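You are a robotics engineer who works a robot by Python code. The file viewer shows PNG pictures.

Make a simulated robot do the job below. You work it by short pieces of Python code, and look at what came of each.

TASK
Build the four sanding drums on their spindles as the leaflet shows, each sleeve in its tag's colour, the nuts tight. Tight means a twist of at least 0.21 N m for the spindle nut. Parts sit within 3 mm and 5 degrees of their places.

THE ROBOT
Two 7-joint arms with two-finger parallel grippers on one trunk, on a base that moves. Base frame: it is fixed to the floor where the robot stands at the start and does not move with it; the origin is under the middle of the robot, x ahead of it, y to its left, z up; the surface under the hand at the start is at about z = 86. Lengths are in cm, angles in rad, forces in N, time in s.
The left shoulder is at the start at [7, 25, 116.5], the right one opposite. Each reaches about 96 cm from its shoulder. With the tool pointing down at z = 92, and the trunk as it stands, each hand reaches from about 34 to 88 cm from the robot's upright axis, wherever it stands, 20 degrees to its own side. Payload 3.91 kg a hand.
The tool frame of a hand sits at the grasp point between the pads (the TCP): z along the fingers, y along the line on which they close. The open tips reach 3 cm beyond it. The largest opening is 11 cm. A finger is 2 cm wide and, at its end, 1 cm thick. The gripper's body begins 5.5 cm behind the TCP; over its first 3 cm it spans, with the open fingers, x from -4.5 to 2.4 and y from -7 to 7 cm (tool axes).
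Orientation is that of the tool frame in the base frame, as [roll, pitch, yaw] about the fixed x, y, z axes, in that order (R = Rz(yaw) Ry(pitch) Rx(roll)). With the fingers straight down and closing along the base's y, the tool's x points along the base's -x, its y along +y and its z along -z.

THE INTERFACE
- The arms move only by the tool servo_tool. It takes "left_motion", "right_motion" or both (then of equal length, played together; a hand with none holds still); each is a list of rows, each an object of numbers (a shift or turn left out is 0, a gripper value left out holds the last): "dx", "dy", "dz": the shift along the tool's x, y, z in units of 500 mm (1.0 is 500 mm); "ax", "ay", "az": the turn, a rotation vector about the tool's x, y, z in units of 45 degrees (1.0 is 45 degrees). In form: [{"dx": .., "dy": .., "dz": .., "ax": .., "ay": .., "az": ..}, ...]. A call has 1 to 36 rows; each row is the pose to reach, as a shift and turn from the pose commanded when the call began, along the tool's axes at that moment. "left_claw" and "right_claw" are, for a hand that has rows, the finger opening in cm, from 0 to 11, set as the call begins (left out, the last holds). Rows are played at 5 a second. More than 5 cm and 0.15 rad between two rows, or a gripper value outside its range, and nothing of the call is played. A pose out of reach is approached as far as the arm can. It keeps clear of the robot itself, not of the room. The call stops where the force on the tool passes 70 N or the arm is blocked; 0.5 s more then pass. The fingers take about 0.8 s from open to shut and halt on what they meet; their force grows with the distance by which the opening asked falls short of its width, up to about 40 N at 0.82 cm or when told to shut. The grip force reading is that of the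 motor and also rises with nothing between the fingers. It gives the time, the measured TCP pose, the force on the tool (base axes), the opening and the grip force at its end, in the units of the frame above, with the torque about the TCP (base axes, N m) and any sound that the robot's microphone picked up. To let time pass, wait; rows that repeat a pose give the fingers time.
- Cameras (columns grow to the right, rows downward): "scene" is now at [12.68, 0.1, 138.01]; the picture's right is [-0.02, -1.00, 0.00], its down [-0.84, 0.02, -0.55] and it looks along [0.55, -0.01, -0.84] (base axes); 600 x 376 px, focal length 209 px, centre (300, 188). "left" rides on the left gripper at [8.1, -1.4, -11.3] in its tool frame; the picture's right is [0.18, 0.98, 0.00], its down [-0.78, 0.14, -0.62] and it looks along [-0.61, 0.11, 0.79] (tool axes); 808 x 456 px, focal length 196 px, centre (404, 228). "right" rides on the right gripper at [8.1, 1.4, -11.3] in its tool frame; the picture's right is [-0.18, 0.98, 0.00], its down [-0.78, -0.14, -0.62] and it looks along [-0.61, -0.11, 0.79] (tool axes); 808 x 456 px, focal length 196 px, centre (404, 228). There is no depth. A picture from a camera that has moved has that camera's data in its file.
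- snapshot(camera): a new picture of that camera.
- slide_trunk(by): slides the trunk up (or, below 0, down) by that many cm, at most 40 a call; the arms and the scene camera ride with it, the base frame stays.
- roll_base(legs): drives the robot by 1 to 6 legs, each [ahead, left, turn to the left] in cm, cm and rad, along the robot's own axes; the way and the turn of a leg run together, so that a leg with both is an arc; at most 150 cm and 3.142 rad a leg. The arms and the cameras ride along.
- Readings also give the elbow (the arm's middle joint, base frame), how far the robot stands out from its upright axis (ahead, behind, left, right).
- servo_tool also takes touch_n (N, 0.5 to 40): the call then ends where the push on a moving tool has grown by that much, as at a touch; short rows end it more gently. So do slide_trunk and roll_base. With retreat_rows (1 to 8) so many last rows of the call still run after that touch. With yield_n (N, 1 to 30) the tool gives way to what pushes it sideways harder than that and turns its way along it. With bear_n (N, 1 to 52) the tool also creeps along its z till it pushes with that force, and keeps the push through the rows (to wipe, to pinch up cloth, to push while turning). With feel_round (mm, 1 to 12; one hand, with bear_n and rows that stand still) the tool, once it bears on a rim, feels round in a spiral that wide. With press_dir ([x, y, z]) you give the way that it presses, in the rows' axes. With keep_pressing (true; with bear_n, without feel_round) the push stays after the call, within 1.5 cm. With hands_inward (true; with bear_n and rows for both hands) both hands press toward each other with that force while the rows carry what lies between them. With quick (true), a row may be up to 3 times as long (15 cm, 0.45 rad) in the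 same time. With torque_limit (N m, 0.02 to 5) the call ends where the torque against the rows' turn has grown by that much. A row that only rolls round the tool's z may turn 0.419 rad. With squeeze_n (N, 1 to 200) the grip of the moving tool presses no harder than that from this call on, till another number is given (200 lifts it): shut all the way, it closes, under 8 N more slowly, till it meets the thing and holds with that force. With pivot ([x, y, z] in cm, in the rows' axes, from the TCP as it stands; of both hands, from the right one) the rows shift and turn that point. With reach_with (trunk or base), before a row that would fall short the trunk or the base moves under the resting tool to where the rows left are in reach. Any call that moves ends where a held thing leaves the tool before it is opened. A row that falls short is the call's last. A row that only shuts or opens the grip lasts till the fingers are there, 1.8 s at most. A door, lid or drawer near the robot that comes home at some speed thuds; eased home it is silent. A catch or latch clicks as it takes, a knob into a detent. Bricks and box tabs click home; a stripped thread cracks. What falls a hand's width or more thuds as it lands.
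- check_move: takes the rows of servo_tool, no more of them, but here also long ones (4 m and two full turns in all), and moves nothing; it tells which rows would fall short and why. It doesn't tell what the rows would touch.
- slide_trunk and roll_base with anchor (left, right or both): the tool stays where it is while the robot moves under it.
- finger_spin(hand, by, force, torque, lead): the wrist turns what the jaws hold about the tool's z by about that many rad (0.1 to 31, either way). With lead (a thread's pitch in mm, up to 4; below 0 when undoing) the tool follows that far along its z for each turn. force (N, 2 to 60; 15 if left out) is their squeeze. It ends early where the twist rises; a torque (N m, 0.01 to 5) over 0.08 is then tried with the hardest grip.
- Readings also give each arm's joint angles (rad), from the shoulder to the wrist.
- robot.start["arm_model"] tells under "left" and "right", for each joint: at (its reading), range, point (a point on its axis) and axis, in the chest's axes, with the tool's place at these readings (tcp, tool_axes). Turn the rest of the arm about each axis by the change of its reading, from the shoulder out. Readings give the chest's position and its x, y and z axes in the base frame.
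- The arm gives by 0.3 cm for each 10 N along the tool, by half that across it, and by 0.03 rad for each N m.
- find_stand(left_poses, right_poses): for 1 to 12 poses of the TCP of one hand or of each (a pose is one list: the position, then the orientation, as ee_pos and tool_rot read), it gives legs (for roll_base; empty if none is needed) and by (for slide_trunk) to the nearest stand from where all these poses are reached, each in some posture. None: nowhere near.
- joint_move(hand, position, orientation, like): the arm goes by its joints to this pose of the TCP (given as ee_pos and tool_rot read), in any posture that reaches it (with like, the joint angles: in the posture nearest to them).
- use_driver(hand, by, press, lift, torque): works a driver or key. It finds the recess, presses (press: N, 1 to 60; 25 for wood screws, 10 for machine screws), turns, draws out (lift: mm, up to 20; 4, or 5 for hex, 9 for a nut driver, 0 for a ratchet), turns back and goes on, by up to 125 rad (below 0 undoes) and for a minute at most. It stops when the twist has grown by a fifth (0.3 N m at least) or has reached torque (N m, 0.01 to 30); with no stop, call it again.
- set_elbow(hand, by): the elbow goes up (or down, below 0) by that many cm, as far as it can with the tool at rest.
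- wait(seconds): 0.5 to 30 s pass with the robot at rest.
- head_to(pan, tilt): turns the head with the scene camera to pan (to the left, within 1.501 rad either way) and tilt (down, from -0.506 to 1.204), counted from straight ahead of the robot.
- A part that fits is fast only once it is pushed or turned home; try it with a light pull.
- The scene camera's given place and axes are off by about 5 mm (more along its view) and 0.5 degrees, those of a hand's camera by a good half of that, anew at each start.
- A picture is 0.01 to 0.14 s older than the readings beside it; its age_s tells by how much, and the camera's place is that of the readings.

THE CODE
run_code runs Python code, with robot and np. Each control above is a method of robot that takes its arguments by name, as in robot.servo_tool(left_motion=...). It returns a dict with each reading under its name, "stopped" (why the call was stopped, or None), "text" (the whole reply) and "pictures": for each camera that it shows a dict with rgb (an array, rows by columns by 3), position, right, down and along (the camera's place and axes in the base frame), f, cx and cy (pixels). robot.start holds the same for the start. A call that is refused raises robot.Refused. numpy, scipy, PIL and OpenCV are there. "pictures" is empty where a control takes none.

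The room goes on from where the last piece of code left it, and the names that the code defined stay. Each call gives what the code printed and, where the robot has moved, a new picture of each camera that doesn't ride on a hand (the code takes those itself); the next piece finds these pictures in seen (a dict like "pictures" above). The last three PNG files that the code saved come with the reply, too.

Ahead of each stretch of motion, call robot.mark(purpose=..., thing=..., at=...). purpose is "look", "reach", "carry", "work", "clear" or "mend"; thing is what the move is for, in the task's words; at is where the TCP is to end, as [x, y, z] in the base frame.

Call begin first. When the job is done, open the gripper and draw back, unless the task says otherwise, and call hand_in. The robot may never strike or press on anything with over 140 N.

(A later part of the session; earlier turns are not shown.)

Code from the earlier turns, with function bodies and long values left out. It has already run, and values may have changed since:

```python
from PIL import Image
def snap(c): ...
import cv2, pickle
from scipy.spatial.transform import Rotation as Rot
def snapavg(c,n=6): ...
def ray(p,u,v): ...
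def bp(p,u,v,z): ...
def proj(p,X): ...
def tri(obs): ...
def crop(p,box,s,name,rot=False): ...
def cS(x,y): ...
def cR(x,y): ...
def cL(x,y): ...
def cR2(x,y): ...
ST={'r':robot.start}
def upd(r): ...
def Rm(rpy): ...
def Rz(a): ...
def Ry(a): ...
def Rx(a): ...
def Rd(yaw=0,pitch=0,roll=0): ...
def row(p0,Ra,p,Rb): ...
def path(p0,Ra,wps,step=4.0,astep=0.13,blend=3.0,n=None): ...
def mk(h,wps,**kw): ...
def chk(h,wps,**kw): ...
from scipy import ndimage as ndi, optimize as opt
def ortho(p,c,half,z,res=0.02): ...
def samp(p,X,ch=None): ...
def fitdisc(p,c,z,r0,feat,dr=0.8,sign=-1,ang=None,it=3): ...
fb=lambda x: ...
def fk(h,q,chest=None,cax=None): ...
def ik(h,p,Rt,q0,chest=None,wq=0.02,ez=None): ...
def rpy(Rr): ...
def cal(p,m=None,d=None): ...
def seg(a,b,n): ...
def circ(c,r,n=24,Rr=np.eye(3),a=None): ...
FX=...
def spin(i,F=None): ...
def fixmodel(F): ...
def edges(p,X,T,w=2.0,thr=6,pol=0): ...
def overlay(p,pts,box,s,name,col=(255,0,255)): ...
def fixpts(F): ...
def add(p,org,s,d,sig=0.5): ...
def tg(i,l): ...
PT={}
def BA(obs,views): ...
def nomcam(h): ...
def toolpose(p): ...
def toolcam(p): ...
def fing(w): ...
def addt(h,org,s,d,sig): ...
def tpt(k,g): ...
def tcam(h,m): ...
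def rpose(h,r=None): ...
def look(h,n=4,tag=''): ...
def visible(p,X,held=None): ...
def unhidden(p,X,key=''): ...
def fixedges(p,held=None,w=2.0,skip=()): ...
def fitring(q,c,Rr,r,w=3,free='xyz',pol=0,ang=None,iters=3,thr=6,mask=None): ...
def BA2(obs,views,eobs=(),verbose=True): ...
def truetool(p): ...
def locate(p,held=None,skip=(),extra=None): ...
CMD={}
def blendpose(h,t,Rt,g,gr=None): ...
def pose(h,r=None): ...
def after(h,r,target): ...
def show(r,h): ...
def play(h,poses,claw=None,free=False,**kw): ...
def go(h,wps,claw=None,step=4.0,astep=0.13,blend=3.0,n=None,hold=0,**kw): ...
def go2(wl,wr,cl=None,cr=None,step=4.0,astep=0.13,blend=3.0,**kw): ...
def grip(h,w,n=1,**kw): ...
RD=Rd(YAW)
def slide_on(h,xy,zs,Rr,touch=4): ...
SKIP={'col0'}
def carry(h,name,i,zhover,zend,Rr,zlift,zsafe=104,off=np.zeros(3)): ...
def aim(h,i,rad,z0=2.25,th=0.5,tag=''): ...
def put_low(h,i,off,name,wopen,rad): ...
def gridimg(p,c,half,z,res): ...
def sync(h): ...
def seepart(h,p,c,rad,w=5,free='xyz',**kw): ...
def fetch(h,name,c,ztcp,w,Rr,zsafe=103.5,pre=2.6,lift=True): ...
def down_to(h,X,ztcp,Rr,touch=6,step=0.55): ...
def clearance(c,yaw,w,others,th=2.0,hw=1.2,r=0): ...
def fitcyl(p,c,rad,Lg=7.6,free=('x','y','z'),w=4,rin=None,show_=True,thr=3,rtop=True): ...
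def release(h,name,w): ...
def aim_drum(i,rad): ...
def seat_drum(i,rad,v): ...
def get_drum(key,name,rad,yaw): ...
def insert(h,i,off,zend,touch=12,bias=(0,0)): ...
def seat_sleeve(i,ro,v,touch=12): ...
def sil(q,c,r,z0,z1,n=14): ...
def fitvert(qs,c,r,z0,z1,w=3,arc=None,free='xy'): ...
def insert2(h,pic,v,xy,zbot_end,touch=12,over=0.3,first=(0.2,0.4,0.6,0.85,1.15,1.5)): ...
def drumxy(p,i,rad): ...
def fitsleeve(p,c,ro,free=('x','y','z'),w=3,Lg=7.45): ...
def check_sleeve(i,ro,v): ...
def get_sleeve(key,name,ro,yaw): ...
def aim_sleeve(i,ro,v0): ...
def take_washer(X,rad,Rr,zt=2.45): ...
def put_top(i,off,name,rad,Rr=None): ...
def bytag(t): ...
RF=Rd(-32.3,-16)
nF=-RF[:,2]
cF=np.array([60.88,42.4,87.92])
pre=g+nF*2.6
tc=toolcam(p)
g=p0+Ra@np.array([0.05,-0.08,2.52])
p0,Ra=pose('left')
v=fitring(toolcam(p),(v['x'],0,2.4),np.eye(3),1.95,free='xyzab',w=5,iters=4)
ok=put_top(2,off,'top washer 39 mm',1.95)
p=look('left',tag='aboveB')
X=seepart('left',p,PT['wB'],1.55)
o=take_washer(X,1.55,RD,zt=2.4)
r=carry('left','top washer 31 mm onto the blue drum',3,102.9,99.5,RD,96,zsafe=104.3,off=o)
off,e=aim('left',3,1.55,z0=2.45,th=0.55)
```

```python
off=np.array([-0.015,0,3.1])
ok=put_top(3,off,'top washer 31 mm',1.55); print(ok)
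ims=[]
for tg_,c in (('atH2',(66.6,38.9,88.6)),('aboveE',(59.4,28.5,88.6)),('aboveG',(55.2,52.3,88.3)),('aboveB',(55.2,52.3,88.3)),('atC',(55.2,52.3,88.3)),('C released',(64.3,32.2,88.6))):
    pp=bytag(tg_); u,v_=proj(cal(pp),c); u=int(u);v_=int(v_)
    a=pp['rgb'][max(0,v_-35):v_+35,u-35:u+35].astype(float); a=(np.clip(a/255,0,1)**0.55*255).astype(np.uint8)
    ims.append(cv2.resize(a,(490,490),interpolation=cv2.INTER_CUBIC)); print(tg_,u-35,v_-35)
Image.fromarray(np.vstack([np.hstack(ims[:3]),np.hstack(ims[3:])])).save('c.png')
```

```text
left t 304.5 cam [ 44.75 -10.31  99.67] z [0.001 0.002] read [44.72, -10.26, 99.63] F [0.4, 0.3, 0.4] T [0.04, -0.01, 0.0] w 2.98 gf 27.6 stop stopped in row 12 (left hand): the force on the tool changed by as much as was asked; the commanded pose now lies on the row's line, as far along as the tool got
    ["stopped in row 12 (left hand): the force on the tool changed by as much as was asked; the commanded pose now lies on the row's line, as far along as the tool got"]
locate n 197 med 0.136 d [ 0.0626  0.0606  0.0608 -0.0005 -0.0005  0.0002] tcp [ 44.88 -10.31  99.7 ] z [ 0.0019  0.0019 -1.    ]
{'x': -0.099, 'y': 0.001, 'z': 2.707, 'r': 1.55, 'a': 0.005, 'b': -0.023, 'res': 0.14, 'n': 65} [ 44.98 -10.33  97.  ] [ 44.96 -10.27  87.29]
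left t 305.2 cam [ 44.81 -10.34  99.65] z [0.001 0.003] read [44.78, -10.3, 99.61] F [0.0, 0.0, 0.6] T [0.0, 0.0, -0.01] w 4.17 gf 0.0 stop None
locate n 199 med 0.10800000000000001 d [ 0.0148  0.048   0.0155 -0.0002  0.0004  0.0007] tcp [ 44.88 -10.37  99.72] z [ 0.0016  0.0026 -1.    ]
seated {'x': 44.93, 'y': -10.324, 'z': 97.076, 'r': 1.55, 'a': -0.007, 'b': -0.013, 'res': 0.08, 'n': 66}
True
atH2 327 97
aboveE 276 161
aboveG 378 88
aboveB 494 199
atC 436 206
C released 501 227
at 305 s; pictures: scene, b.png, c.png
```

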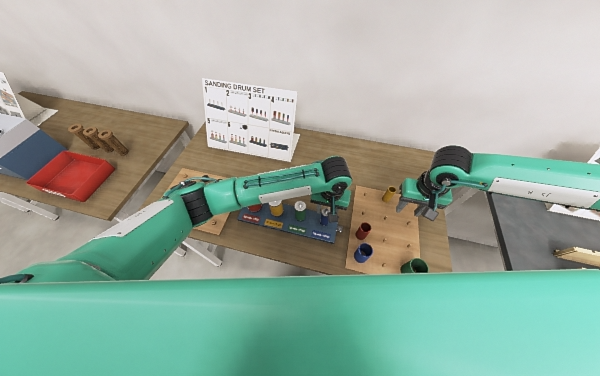

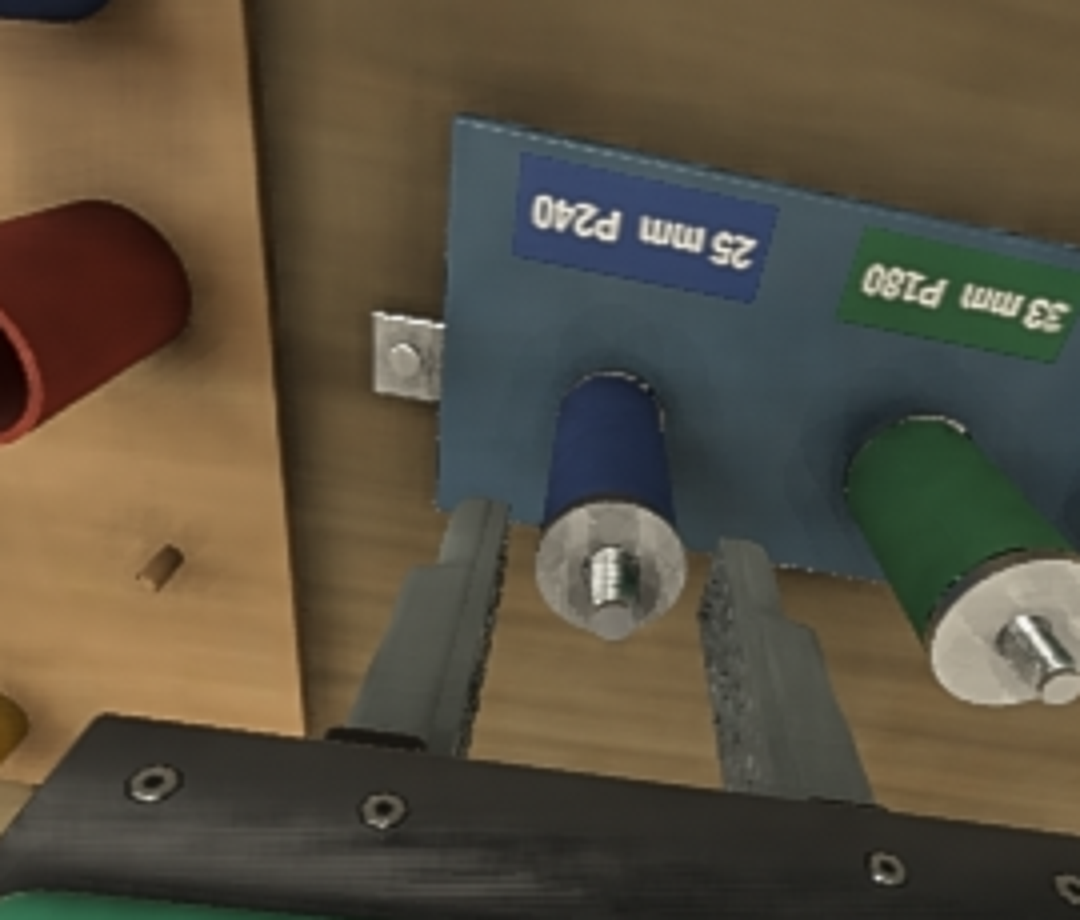

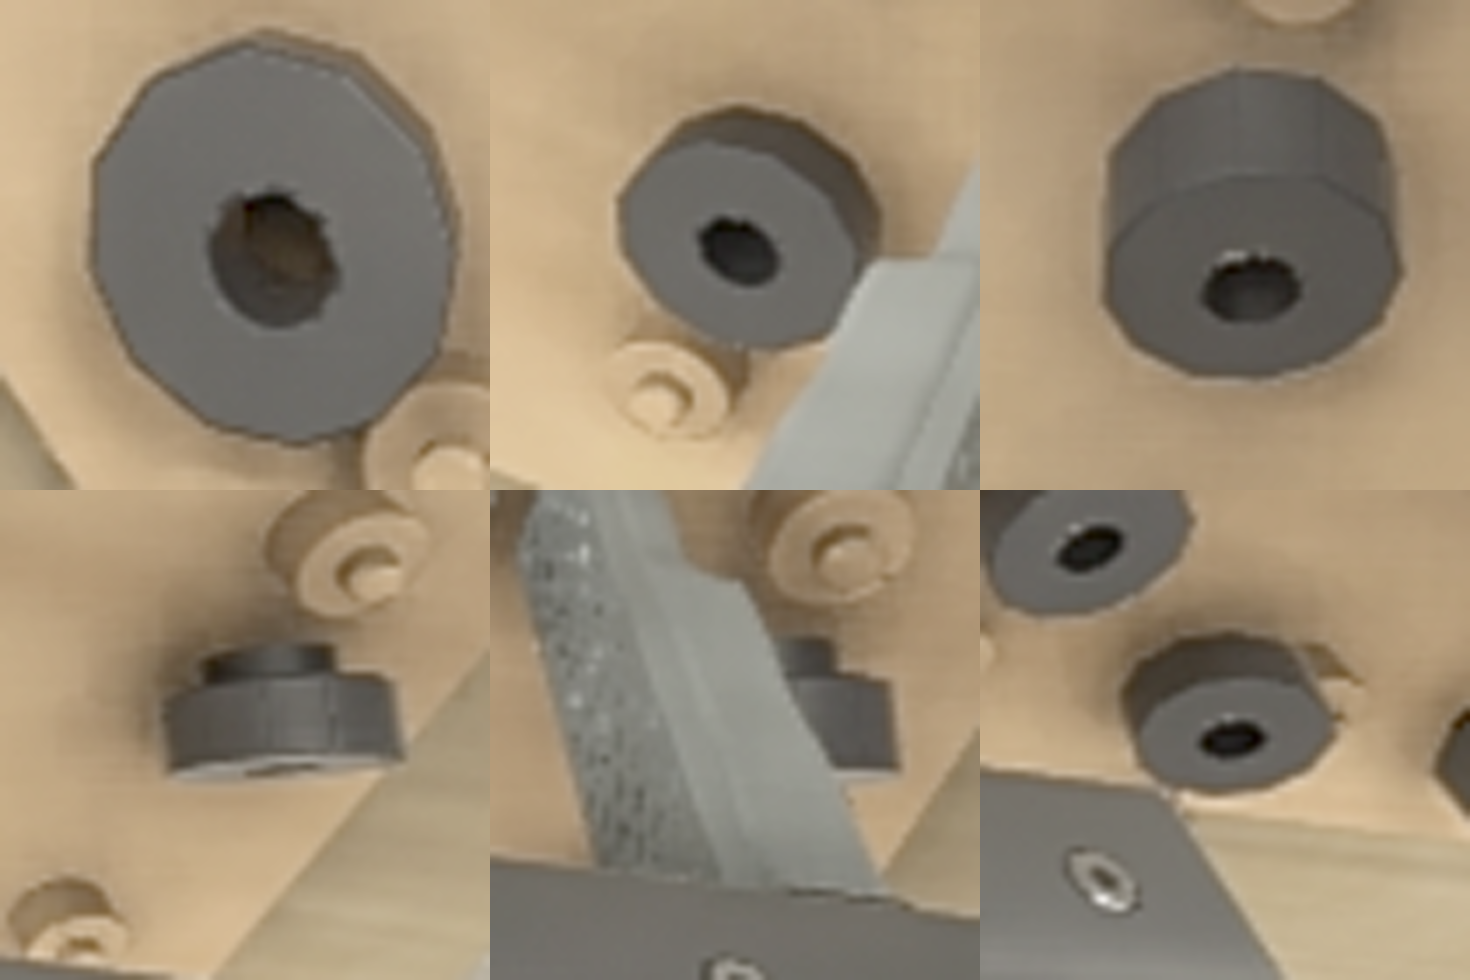

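```python
NUT=dict(R=1.68,H=1.3,rh=0.9,hh=0.6,ri=0.56)
def nutedges(o,c,Q,ph,N):
    "edges seen from o; c top centre, Q[:,2] points out of the top face"
    a=ph+np.arange(13)*np.pi/6; V=np.stack([np.cos(a),np.sin(a),0*a],-1)*N['R']; oo=Q.T@(o-c)
    am=(a[:-1]+a[1:])/2; Xs=[];Ts=[];vis=[]
    face=(np.stack([np.cos(am),np.sin(am)],-1)@oo[:2]-N['R']*np.cos(np.pi/12))>0
    for k in range(12):
        X,T=seg(V[k],V[k+1],4); Xs+=[X,X-[0,0,N['H']]]; Ts+=[T,T]; vis+=[np.full(4,oo[2]>0 or face[k]),np.full(4,face[k])]
        X,T=seg(V[k],V[k]-[0,0,N['H']],4); Xs.append(X);Ts.append(T); vis.append(np.full(4,face[k]!=face[k-1]))
    X,T=circ((0,0,0),N['ri'],16); Xs.append(X);Ts.append(T); vis.append(np.full(16,oo[2]>0.3*np.linalg.norm(oo)))
    X,T=circ((0,0,-N['H']-N['hh']),N['rh'],24); s=(-N['H']-oo[2])/(X[:,2]-oo[2]); P_=oo+(X-oo)*s[:,None]
    Xs.append(X);Ts.append(T); vis.append((np.hypot(P_[:,0],P_[:,1])>N['R']+0.1)&(X[:,:2]@oo[:2]>0))
    return c+np.vstack(Xs)@Q.T,np.vstack(Ts)@Q.T,np.concatenate(vis)
def fitnut(qs,c,Q0,ph,free=('x','y','z','ph'),w=3,masks=None,shift=False,iters=4):
    v=dict(x=c[0],y=c[1],z=c[2],a=0.,b=0.,ph=ph,**NUT); nf=len(free)
    def mod(j,x):
        d=dict(v); d.update(zip(free,x)); Q=Q0@Rot.from_rotvec([d['a'],d['b'],0]).as_matrix(); cc=np.array([d['x'],d['y'],d['z']])
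        if shift: cc=cc+x[nf+3*j:nf+3*j+3]
        return nutedges(np.array(qs[j]['position']),cc,Q,d['ph'],d)
    x=np.r_[[v[k] for k in free],np.zeros(3*len(qs) if shift else 0)]
    for it in range(iters):
        E=[]
        for j,q in enumerate(qs):
            X,T,vis=mod(j,x); uv,n,ok=edges(q,X,T,w=max(1.2,w*0.6**it),thr=2.5); ok&=vis
            if masks and masks[j]: ok&=masks[j](X)
            E.append((uv,n,ok))
        f=lambda x:np.concatenate([(((proj(q,mod(j,x)[0])-uv)*n).sum(1))[ok] for j,(q,(uv,n,ok)) in enumerate(zip(qs,E))]+[x[nf:]/0.1*0.3])
        s=opt.least_squares(f,x,loss='cauchy',f_scale=0.3); x=s.x
    v.update(zip(free,x)); out={k:round(float(a),3) for k,a in v.items()}; out['res']=round(float(np.median(np.abs(s.fun))),3); out['mean']=round(float(np.mean(np.minimum(np.abs(s.fun),1))),3); out['n']=len(s.fun)
    out['Q']=Q0@Rot.from_rotvec([v['a'],v['b'],0]).as_matrix(); out['pts']=[mod(j,x)[0][E[j][2]] for j in range(len(qs))]
    return out
def pv(o): print({k:a for k,a in o.items() if k not in('Q','pts')},'axis',o['Q'][:,2].round(3))
def sheet(qs,o,name,half=35,s=6):
    ims=[]
    for q,X in zip(qs,o['pts']):
        u,v_=proj(q,X.mean(0)).astype(int); qq=dict(q,rgb=(np.clip(q['rgb']/255,0,1)**0.55*255).astype(np.uint8))
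        ims.append(np.array(overlay(qq,[X],(u-half,v_-half,u+half,v_+half),s,None)))
    Image.fromarray(np.hstack(ims)).save(name)
def views(tags):
    ps=[bytag(t) for t in tags]; return [cal(p,d=p.get('d')) for p in ps],[(lambda X,p=p:visible(p,X)) for p in ps]
def bestnut(qs,c,Q0,**kw):
    rs=[fitnut(qs,c,Q0,ph,**kw) for ph in (0,0.17,0.35)]; return min(rs,key=lambda o:o['mean'])
qs,ms=views(['atH2','aboveH','C released'])
n3=bestnut(qs,(66.6,38.9,88.8),np.eye(3),free=('x','y','z','ph','R','H','ri'),masks=ms,shift=True,w=4); pv(n3); sheet(qs,n3,'a.png')
NUT.update(R=n3['R'],H=n3['H'],ri=n3['ri'])
qs,ms=views(['aboveG','aboveB','hoverC','C over s0'])
Q0=Rz(-15)@Ry(40)
n4=bestnut(qs,(55.5,52.3,88.4),Q0,free=('x','y','z','ph','a','b'),masks=ms,shift=True,w=6,iters=5); pv(n4)
n4=fitnut(qs,(n4['x'],n4['y'],n4['z']),n4['Q'],n4['ph'],free=('x','y','z','ph','a','b','H','R','rh','hh'),masks=ms,shift=True,w=2); pv(n4); sheet(qs,n4,'b.png',30,6)
```

```text
{'x': 66.54, 'y': 39.08, 'z': 88.652, 'a': 0.0, 'b': 0.0, 'ph': 0.382, 'R': 1.583, 'H': 1.202, 'rh': 0.9, 'hh': 0.6, 'ri': 0.529, 'res': 0.12, 'mean': 0.206, 'n': 227} axis [0. 0. 1.]
{'x': 55.558, 'y': 52.691, 'z': 88.694, 'a': -0.125, 'b': 0.01, 'ph': 0.271, 'R': 1.583, 'H': 1.202, 'rh': 0.9, 'hh': 0.6, 'ri': 0.529, 'res': 0.11, 'mean': 0.213, 'n': 381} axis [ 0.656 -0.046  0.754]
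{'x': 55.516, 'y': 52.645, 'z': 88.785, 'a': 0.003, 'b': -0.003, 'ph': 0.273, 'R': 1.573, 'H': 1.186, 'rh': 0.889, 'hh': 0.634, 'ri': 0.529, 'res': 0.11, 'mean': 0.209, 'n': 384} axis [ 0.653 -0.049  0.756]
at 305 s; pictures: a.png, b.png
```

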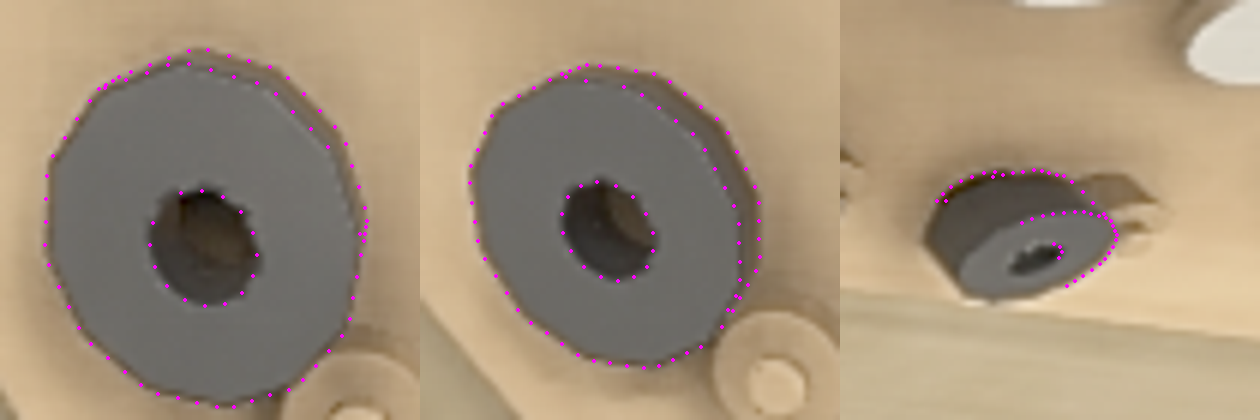

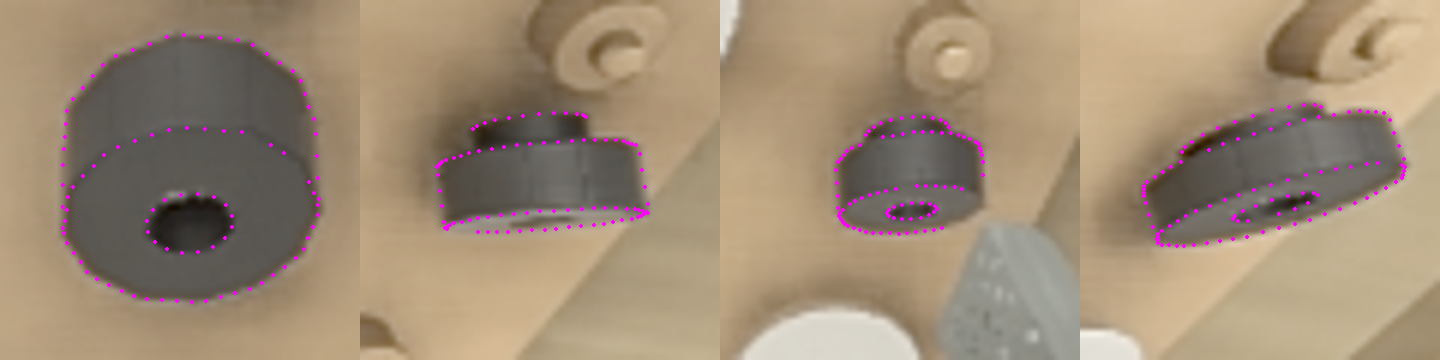

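```python
NUT.update(R=1.59,H=1.2,rh=0.9,hh=0.6,ri=0.53)
qs,ms=views(['aboveE','C released','top washer released'][:2]+['C over s0'])
n1=bestnut(qs,(59.45,28.45,88.7),np.eye(3),masks=ms,shift=True,w=4); pv(n1); sheet(qs,n1,'a.png')
qs,ms=views(['C released','C over s0','C on s0'])
n2=bestnut(qs,(64.3,32.2,88.7),np.eye(3),masks=ms,shift=True,w=5); pv(n2); sheet(qs,n2,'b.png')
ax4=n4['Q'][:,2]; c4=np.array([n4['x'],n4['y'],n4['z']])
qcur=ST['r']['left_joint angles']
for dz in (0,-6,-12,6):
    ch=np.array(ST['r']['chest position'])+[0,0,dz]
    for tilt in (41,35,30):
        Rr=Rd(-4.3,-tilt)
        for back in (1.9,5.0):
            q,e,el=ik('left',c4-Rr[:,2]*back,Rr,qcur,ch); print(dz,tilt,back,q.round(2),round(e,2),el.round(0))
Rr=Rd(-4.3,-41)
chk('left',[((45,-10,105),RD),((55,30,105),RD),(c4-Rr[:,2]*5+[0,0,3],Rr),(c4-Rr[:,2]*5,Rr),(c4-Rr[:,2]*1.9,Rr)])
Image.fromarray(gridimg(cal(bytag('C released'),d=bytag('C released')['d']),(63,34),9,87.9,0.02)).save('c.png')
```

```text
{'x': 59.556, 'y': 28.604, 'z': 88.512, 'a': 0.0, 'b': 0.0, 'ph': 0.255, 'R': 1.59, 'H': 1.2, 'rh': 0.9, 'hh': 0.6, 'ri': 0.53, 'res': 0.11, 'mean': 0.155, 'n': 246} axis [0. 0. 1.]
{'x': 64.155, 'y': 32.203, 'z': 88.893, 'a': 0.0, 'b': 0.0, 'ph': 0.414, 'R': 1.59, 'H': 1.2, 'rh': 0.9, 'hh': 0.6, 'ri': 0.53, 'res': 0.219, 'mean': 0.327, 'n': 201} axis [0. 0. 1.]
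0 41 1.9 [ 1.02  0.44 -1.36  0.18  1.27 -1.75 -0.34] 0.01 [ 39.  40. 122.]
0 41 5.0 [ 1.06  0.4  -1.27  0.11  1.16 -1.78 -0.38] 0.41 [ 40.  38. 124.]
0 35 1.9 [ 1.04  0.64 -1.57  0.56  1.52 -1.65 -0.14] 0.0 [ 36.  47. 124.]
0 35 5.0 [ 1.09  0.62 -1.59  0.53  1.54 -1.68 -0.16] 0.0 [ 37.  46. 126.]
0 30 1.9 [ 1.04  0.73 -1.55  0.72  1.52 -1.57 -0.07] 0.0 [ 34.  50. 125.]
0 30 5.0 [ 1.09  0.73 -1.59  0.72  1.55 -1.6  -0.07] 0.0 [ 35.  50. 127.]
-6 41 1.9 [ 1.17  0.67 -1.74  0.64  1.65 -1.78 -0.11] 0.0 [ 37.  48. 122.]
-6 41 5.0 [ 1.2   0.63 -1.75  0.56  1.65 -1.82 -0.15] 0.0 [ 38.  47. 123.]
-6 35 1.9 [ 1.17  0.77 -1.71  0.8   1.63 -1.69 -0.04] 0.0 [ 35.  51. 123.]
-6 35 5.0 [ 1.23  0.74 -1.73  0.77  1.65 -1.72 -0.05] 0.0 [ 36.  50. 125.]
-6 30 1.9 [ 1.16  0.83 -1.66  0.92  1.6  -1.62  0.01] 0.0 [ 33.  53. 124.]
-6 30 5.0 [ 1.22  0.82 -1.69  0.9   1.63 -1.65  0.01] 0.0 [ 34.  52. 125.]
-12 41 1.9 [ 1.31  0.77 -1.86  0.83  1.74 -1.82 -0.03] 0.0 [ 36.  51. 121.]
-12 41 5.0 [ 1.35  0.73 -1.87  0.75  1.75 -1.86 -0.07] 0.0 [ 37.  50. 122.]
-12 35 1.9 [ 1.31  0.85 -1.8   0.95  1.7  -1.74  0.03] 0.0 [ 34.  53. 122.]
-12 35 5.0 [ 1.36  0.82 -1.83  0.91  1.72 -1.77  0.  ] 0.0 [ 35.  52. 123.]
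-12 30 1.9 [ 1.3   0.91 -1.74  1.05  1.66 -1.67  0.07] 0.0 [ 32.  55. 122.]
-12 30 5.0 [ 1.36  0.89 -1.78  1.02  1.69 -1.71  0.05] 0.0 [ 33.  54. 123.]
6 41 1.9 [ 0.96  0.39 -1.44  0.1   1.36 -1.63 -0.36] 2.52 [ 38.  38. 126.]
6 41 5.0 [ 1.    0.39 -1.47  0.1   1.38 -1.66 -0.36] 2.81 [ 39.  38. 127.]
6 35 1.9 [ 0.95  0.4  -1.2   0.11  1.16 -1.57 -0.37] 0.83 [ 38.  38. 126.]
6 35 5.0 [ 0.99  0.4  -1.22  0.11  1.17 -1.61 -0.37] 0.87 [ 39.  38. 127.]
6 30 1.9 [ 0.92  0.54 -1.34  0.37  1.34 -1.53 -0.24] 0.0 [ 36.  43. 126.]
6 30 5.0 [ 0.98  0.56 -1.4   0.41  1.39 -1.56 -0.22] 0.0 [ 36.  44. 128.]
every row is in reach
at 305 s; pictures: scene, a.png, b.png, c.png
```

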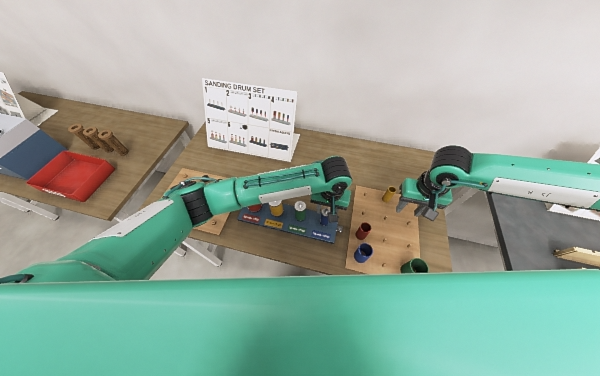

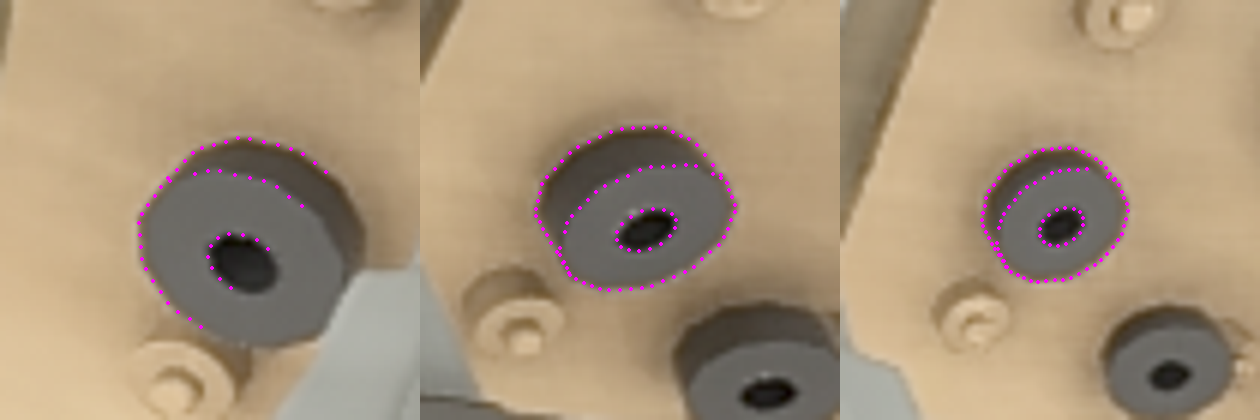

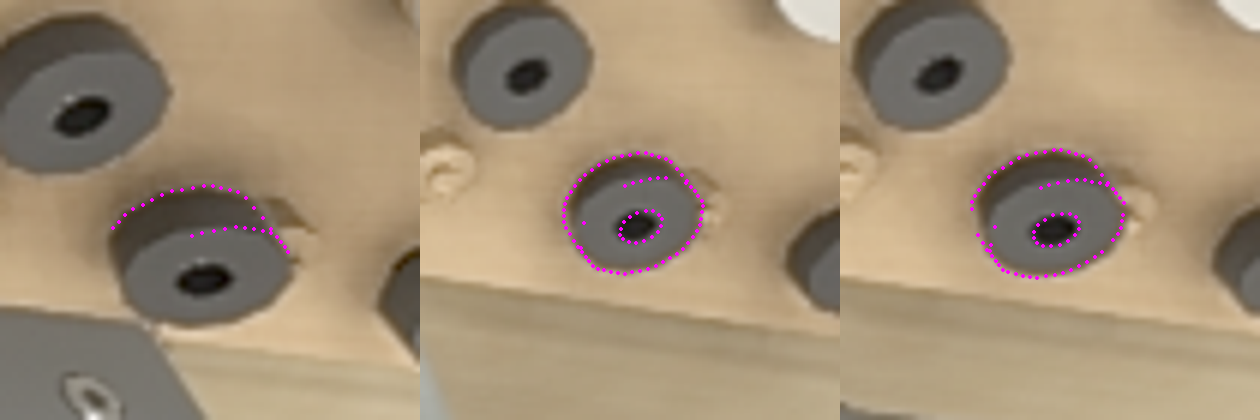

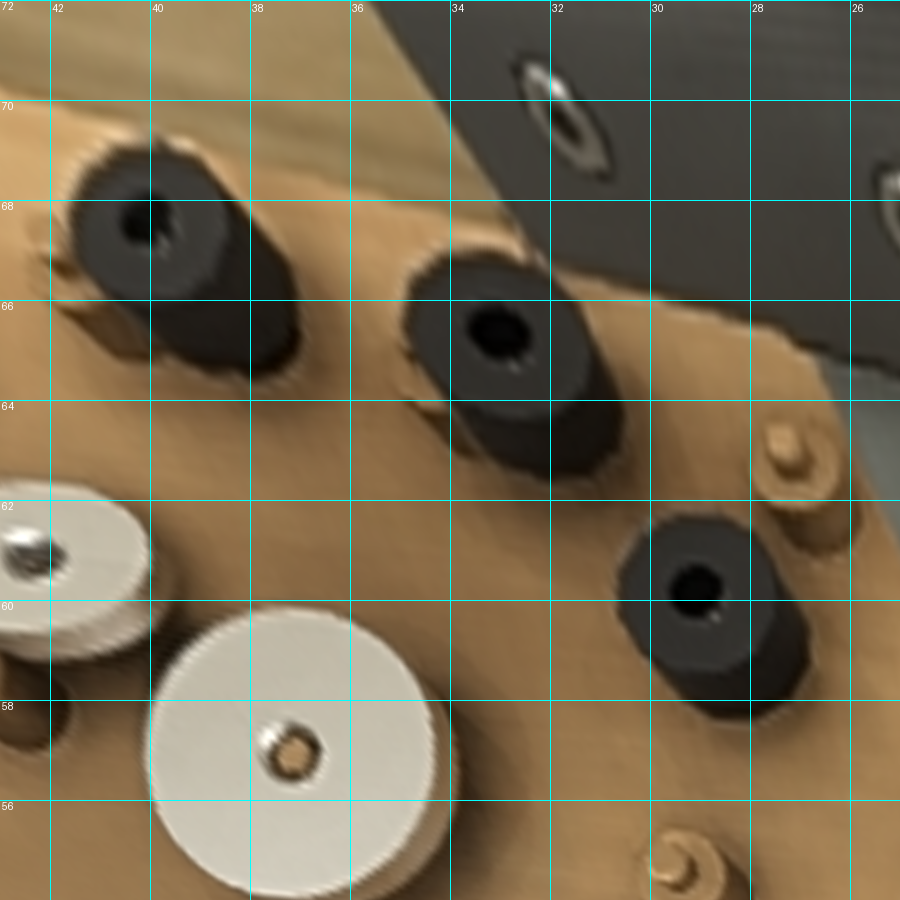

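```python
qs,ms=views(['C released','C over s0','C on s0'])
n2=bestnut(qs,(64.3,32.1,88.8),Rx(10),free=('x','y','z','ph','a','b'),masks=ms,shift=True,w=4); pv(n2); sheet(qs,n2,'b.png')
RN=Rd(-0.4)
r=fetch('left','spindle nut for the red drum',(59.5,28.55),90.5,4.5,RN,zsafe=103.0)
def nut_in_tool(p,c,Q,ph,free=('x','y','z','ph'),w=4,iters=4):
    "fit in the tool frame; c, Q given in the tool frame"
    tc=toolcam(p); pz=dict(p,tcp=np.zeros(3),R=np.eye(3),w=p['w']+0.5)
    o=fitnut([tc],c,Q,ph,free=free,w=w,masks=[lambda X:visible(pz,X)],iters=iters); pv(o); sheet([tc],o,'a.png',45,8); return o
def see_nut(p,n,free=('x','y','z','ph')):
    t,Rt=p['tcp'],p['R']; return nut_in_tool(p,Rt.T@(np.array([n['x'],n['y'],n['z']])-t),Rt.T@n['Q'],n['ph'],free=free)
p=look('left',tag='above n1'); o=see_nut(p,dict(n1,x=59.5,y=28.55,z=88.65))
```

```text
{'x': 64.47, 'y': 32.368, 'z': 88.542, 'a': 0.029, 'b': -0.025, 'ph': 0.09, 'R': 1.59, 'H': 1.2, 'rh': 0.9, 'hh': 0.6, 'ri': 0.53, 'res': 0.1, 'mean': 0.159, 'n': 225} axis [-0.025 -0.203  0.979]
left t 309.8 cam [59.38 28.56 92.97] z [-0.    -0.006] read [59.33, 28.6, 93.04] F [-0.3, 0.0, 0.2] T [0.02, 0.02, 0.02] w 4.47 gf 0.2 stop None
{'x': 0.096, 'y': 0.085, 'z': 4.34, 'a': 0.0, 'b': 0.0, 'ph': 0.267, 'R': 1.59, 'H': 1.2, 'rh': 0.9, 'hh': 0.6, 'ri': 0.53, 'res': 0.095, 'mean': 0.141, 'n': 90} axis [-0.    -0.006 -1.   ]
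at 310 s; pictures: scene, b.png, a.png
```

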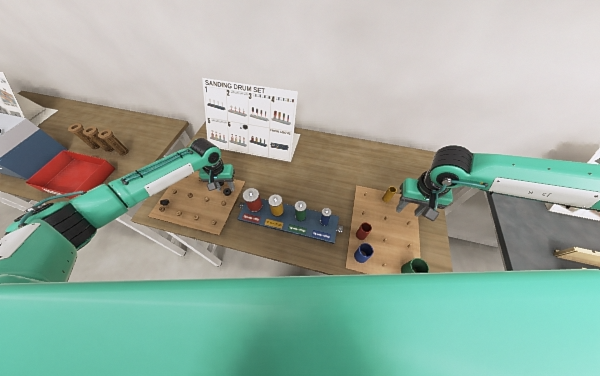

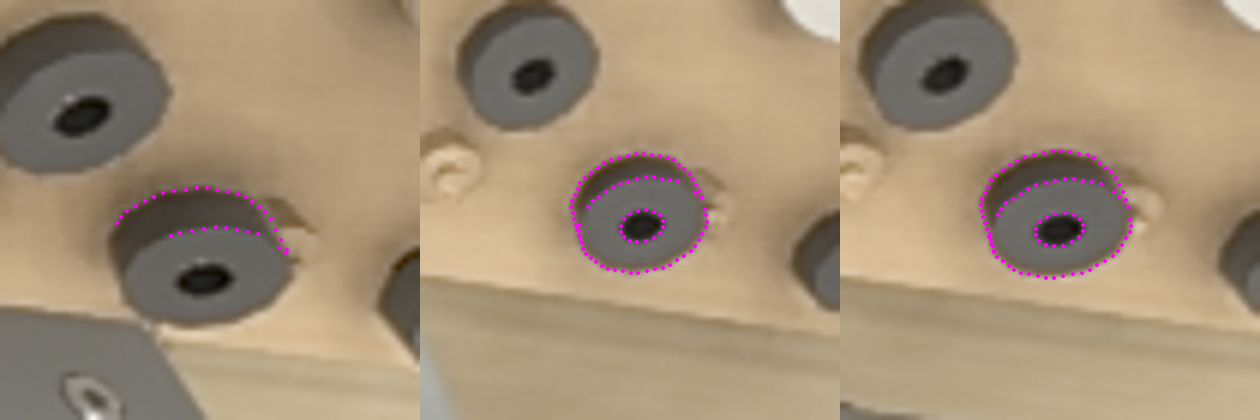

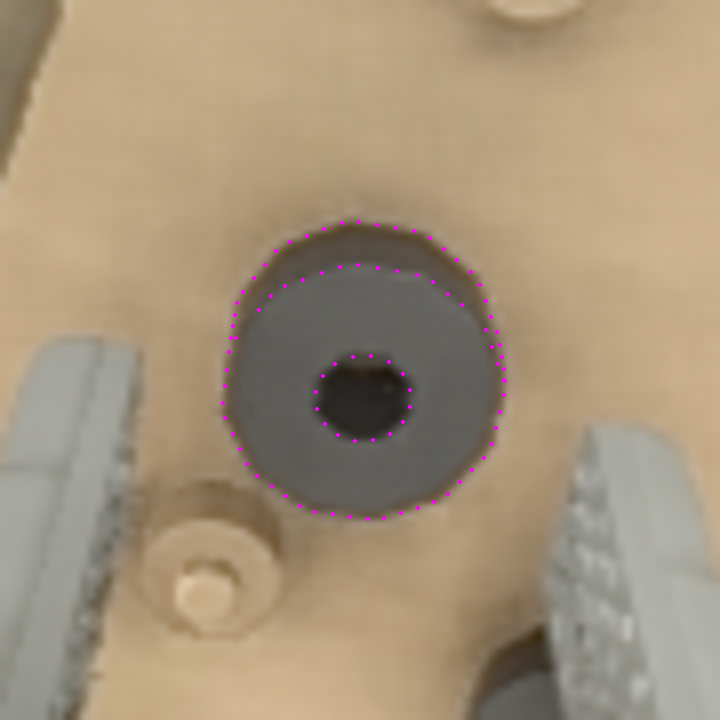

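```python
def take_nut(o,zt=1.8,Rr=None):
    p0,Ra=pose('left'); Rr=Ra if Rr is None else Rr
    c=p0+Ra@np.array([o['x'],o['y'],o['z']]); g=c-Rr[:,2]*zt
    r=go('left',[(g-Rr[:,2]*1.6,Rr),(g,Rr)],step=0.55,blend=0.3,touch_n=5); assert r['stopped'] is None
    p=look('left',tag='at nut'); o=nut_in_tool(p,(0,0,zt),Rr.T@Ra@o['Q'],o['ph'])
    assert abs(o['x'])<0.4 and abs(o['y'])<0.4 and abs(o['z']-zt)<0.35
    p0,Ra=pose('left'); d=np.array([o['x']*0.8,o['y']*0.8,0])
    rows=[(p0+Ra@d,Ra)]
    r=play('left',rows,0,squeeze_n=25); assert 2.85<r['left_grip_width']<3.25
    p=look('left',tag='nut gripped'); o=nut_in_tool(p,(0,0,o['z']),o['Q'],o['ph'],free=('x','y','z','ph','a','b'),w=3); return o
def aim_nut(i,o):
    p=look('left',tag=f'nut over s{i}'); t,Rt=locate(p,(1.6,o['z']-0.1,o['z']+1.8),skip=SKIP|{f'tip{i}'})
    o=nut_in_tool(p,(o['x'],o['y'],o['z']),o['Q'],o['ph'],free=('x','y','z','ph','a','b'),w=2.5)
    bot=np.array([o['x'],o['y'],o['z']])-o['Q'][:,2]*1.8; print('bot',bot.round(3),'spindle - hub',(spin(i)+[0,0,FX['th']]-t-Rt@bot).round(3))
    CMD['left']=(t,CMD['left'][1]); blendpose('left',t,Rt,1,0.4); o['bot']=bot
    crop(p,(290,100,520,290),4,'b.png'); return p,o
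o=take_nut(o)
r=carry('left','spindle nut onto the red spindle',0,99.7+o['z']+1.8,101,RD,97,zsafe=105,off=np.array([o['x'],0,0]))
p,o=aim_nut(0,o)
```

```text
left t 311.5 cam [59.48 28.61 90.23] z [ 0.    -0.005] read [59.38, 28.63, 90.3] F [0.7, -0.5, 0.2] T [-0.01, 0.02, -0.01] w 4.47 gf 0.1 stop None
{'x': -0.044, 'y': -0.075, 'z': 1.712, 'a': 0.0, 'b': 0.0, 'ph': 0.252, 'R': 1.59, 'H': 1.2, 'rh': 0.9, 'hh': 0.6, 'ri': 0.53, 'res': 0.108, 'mean': 0.203, 'n': 91} axis [-0.    -0.006 -1.   ]
left t 312.6 cam [59.34 28.45 90.34] z [-0.003 -0.005] read [59.26, 28.47, 90.33] F [-0.7, 0.0, -0.2] T [0.01, 0.03, -0.02] w 3.04 gf 23.3 stop None
{'x': -0.049, 'y': 0.003, 'z': 1.731, 'a': -0.004, 'b': -0.011, 'ph': 0.26, 'R': 1.59, 'H': 1.2, 'rh': 0.9, 'hh': 0.6, 'ri': 0.53, 'res': 0.096, 'mean': 0.159, 'n': 72} axis [ 0.011 -0.002 -1.   ]
left t 315.4 cam [ 52.35  16.22 103.06] z [-0.     0.001] read [52.36, 16.31, 103.11] F [-0.3, 0.6, -0.5] T [0.01, 0.03, 0.01] w 3.02 gf 23.0 stop None
locate n 203 med 0.2 d [ 0.0999  0.1038 -0.0733 -0.0011 -0.0008  0.0002] tcp [ 52.4   16.22 103.15] z [ 0.0011  0.0009 -1.    ]
{'x': -0.067, 'y': -0.012, 'z': 1.76, 'a': 0.023, 'b': 0.002, 'ph': 0.286, 'R': 1.59, 'H': 1.2, 'rh': 0.9, 'hh': 0.6, 'ri': 0.53, 'res': 0.086, 'mean': 0.158, 'n': 69} axis [ 0.009 -0.025 -1.   ]
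bot [-0.083  0.033  3.559] spindle - hub [-0.084  0.064 -0.663]
at 315 s; pictures: scene, a.png, b.png
```

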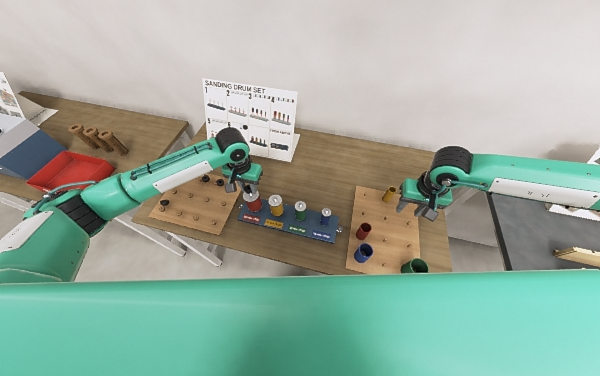

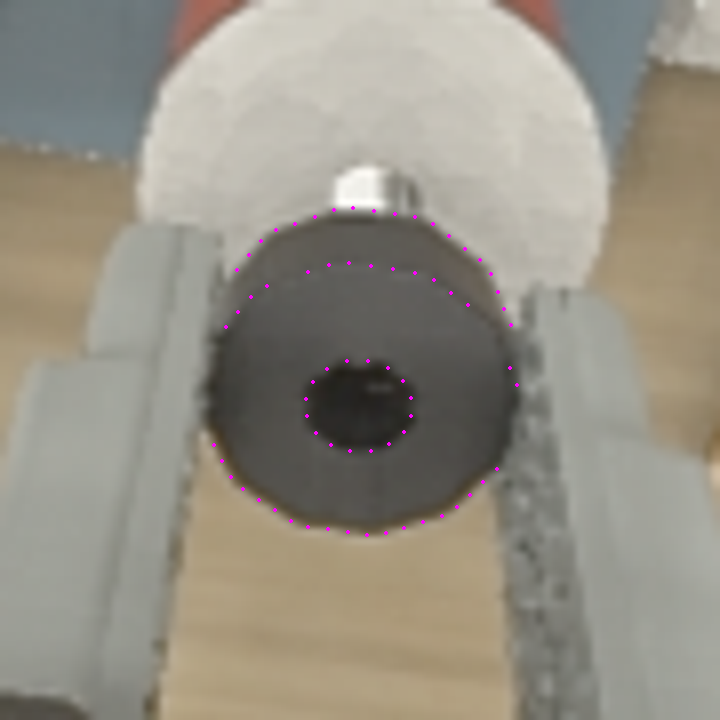

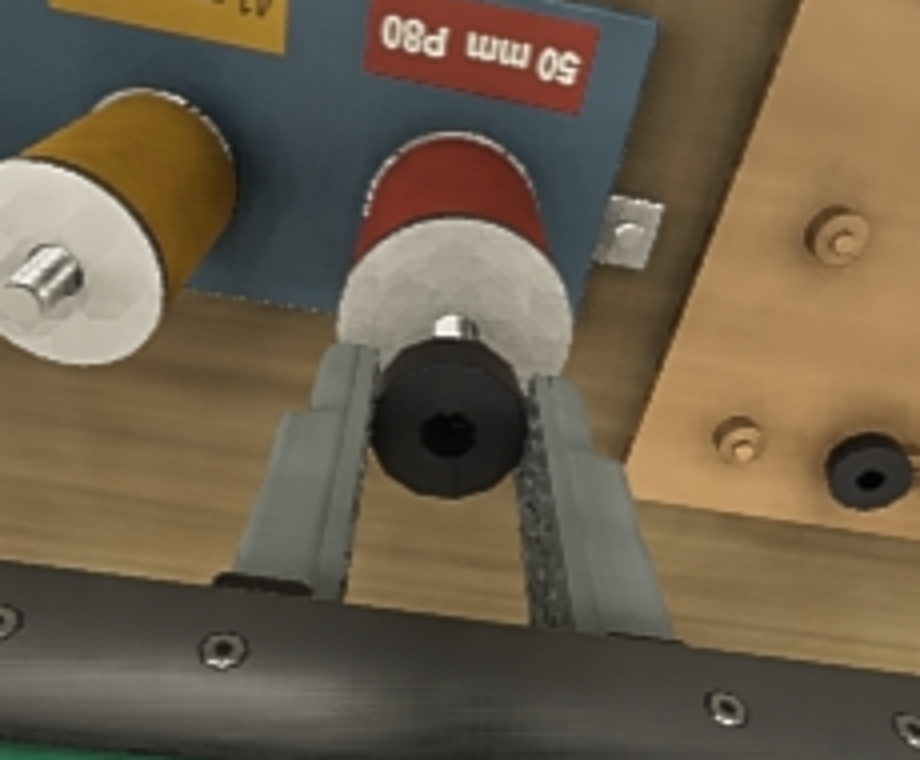

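```python
def set_nut(i,bot,depth=1.2,touch=4):
    tgt=spin(i)-RD@np.array([bot[0],bot[1],0]); z=pose('left')[0][2]; ztip=98.92+bot[2]
    zs=list(np.arange(z-0.2,ztip-depth,-0.15))
    r=slide_on('left',tgt,zs,RD,touch=touch)
    return r
def nut_state(i,o,tag='nut on'):
    p=look('left',tag=tag); t,Rt=locate(p,(1.6,o['z']-0.1,o['z']+1.8),skip=SKIP|{f'tip{i}'})
    o2=nut_in_tool(p,(o['x'],o['y'],o['z']),o['Q'],o['ph'],free=('x','y','z','ph'),w=3)
    top=t+Rt@np.array([o2['x'],o2['y'],o2['z']]); print('nut top',top.round(3),'hub bottom z',round(top[2]-1.8,2),'spindle',spin(i).round(3))
    crop(p,(290,100,520,290),4,'b.png'); return p,o2,t,Rt
r=set_nut(0,np.array([-0.06,0,3.55]))
p,o2,t,Rt=nut_state(0,o)
```

```text
left t 317.5 cam [ 52.33  16.43 102.26] z [0. 0.] read [52.28, 16.49, 102.28] F [0.6, 0.0, -0.9] T [-0.03, 0.01, 0.0] w 3.02 gf 22.9 stop stopped in row 8 (left hand): the force on the tool changed by as much as was asked; the commanded pose now lies on the row's line, as far along as the tool got
    ["stopped in row 8 (left hand): the force on the tool changed by as much as was asked; the commanded pose now lies on the row's line, as far along as the tool got"]
locate n 203 med 0.188 d [ 0.0232  0.0378 -0.0966 -0.0004  0.0002 -0.0002] tcp [ 52.36  16.4  102.35] z [ 0.0012  0.0002 -1.    ]
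{'x': -0.06, 'y': -0.012, 'z': 1.753, 'a': 0.0, 'b': 0.0, 'ph': 0.287, 'R': 1.59, 'H': 1.2, 'rh': 0.9, 'hh': 0.6, 'ri': 0.53, 'res': 0.11, 'mean': 0.232, 'n': 71} axis [ 0.009 -0.025 -1.   ]
nut top [ 52.42   16.378 100.596] hub bottom z 98.8 spindle [52.413 16.298 87.294]
at 317 s; pictures: scene, a.png, b.png
```

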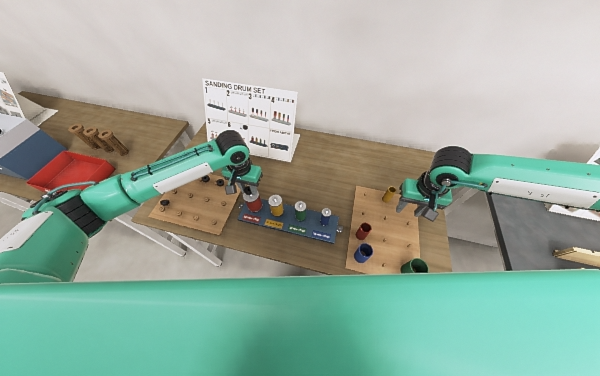

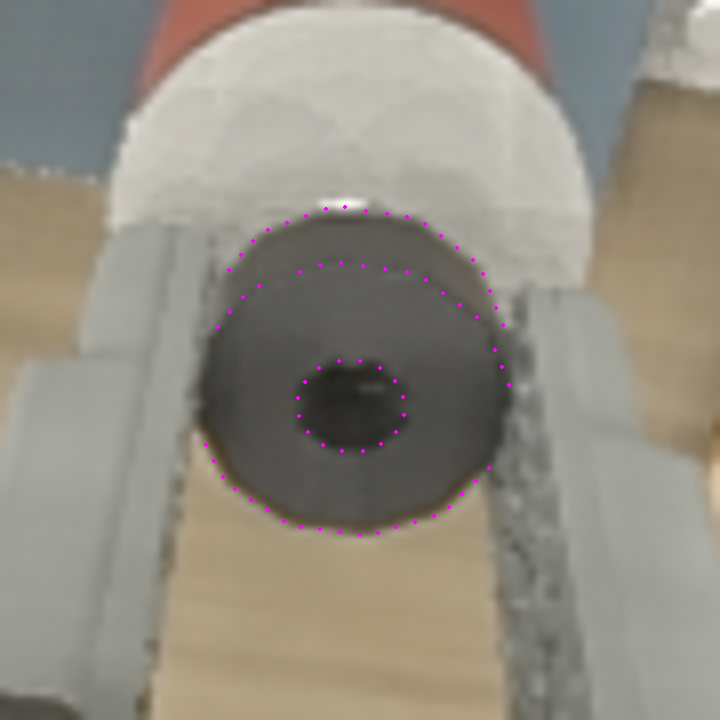

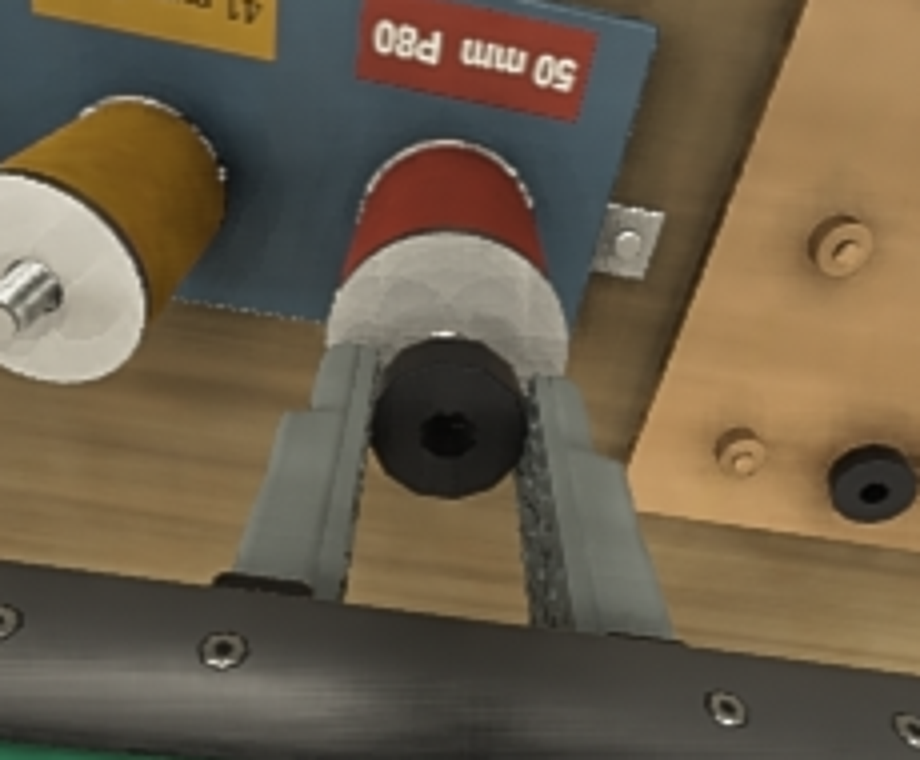

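```python
CMD['left']=(t,CMD['left'][1])
def roll(h,ang,shift=(0,0,0),rate=0.3,hold=1,**kw):
    p0,Ra=pose(h); d=Ra.T@np.array(shift,float)/50; n=int(np.ceil(abs(ang)/rate))
    base=dict(dx=float(d[0]),dy=float(d[1]),dz=float(d[2]),ax=0,ay=0)
    rows=[dict(base,az=0.0)]*hold+[dict(base,az=float(ang*(k+1)/n/(np.pi/4))) for k in range(n)]
    r=upd(robot.servo_tool(**{h+'_motion':rows},**kw)); t,Rt=sync(h)
    CMD[h]=(t,Rt if r['stopped'] else Ra@Rot.from_rotvec([0,0,ang]).as_matrix()); show(r,h)
    print([l for l in r['text'].split('\n') if 'allow' in l], r[h+'_joint angles']); return r
robot.mark(purpose='work',thing='spindle nut on the red spindle',at=[52.41,16.3,100.7])
sh=spin(0)-t; sh[2]=0; sh[:2]=sh[:2]*[0.4,0.7]
r=roll('left',3.0,shift=sh,hold=3,bear_n=6,torque_limit=0.15)
p=look('left',tag='after first stroke'); crop(p,(0,0,808,456),2,'b.png')
o3=nut_in_tool(p,(o2['x'],o2['y'],o2['z']),o['Q'],o2['ph'],w=3)
t,Rt=locate(p,(1.6,1.6,3.6),skip=SKIP|{'tip0'}); print('nut top',(t+Rt@np.array([o3['x'],o3['y'],o3['z']])).round(3))
```

```text
left t 320.5 cam [ 52.27  16.39 100.96] z [-0.004  0.   ] read [52.23, 16.31, 100.94] F [-3.8, -0.5, 6.7] T [0.04, 0.01, 0.04] w 3.02 gf 23.3 stop None
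["left joints allow a turn about the tool's z of: [0.873, -5.585]"] [1.141, 0.693, -1.583, 1.819, 1.176, -1.379, -2.108]
{'x': -0.167, 'y': 0.008, 'z': 1.839, 'a': 0.0, 'b': 0.0, 'ph': 0.264, 'R': 1.59, 'H': 1.2, 'rh': 0.9, 'hh': 0.6, 'ri': 0.53, 'res': 0.195, 'mean': 0.264, 'n': 66} axis [ 0.009 -0.025 -1.   ]
locate n 113 med 0.10400000000000001 d [ 0.1407 -0.0749 -0.1874  0.0039  0.0003  0.0007] tcp [ 52.53  16.34 101.05] z [-0.0006  0.0002 -1.    ]
nut top [52.363 16.351 99.206]
at 321 s; pictures: scene, b.png, a.png
```

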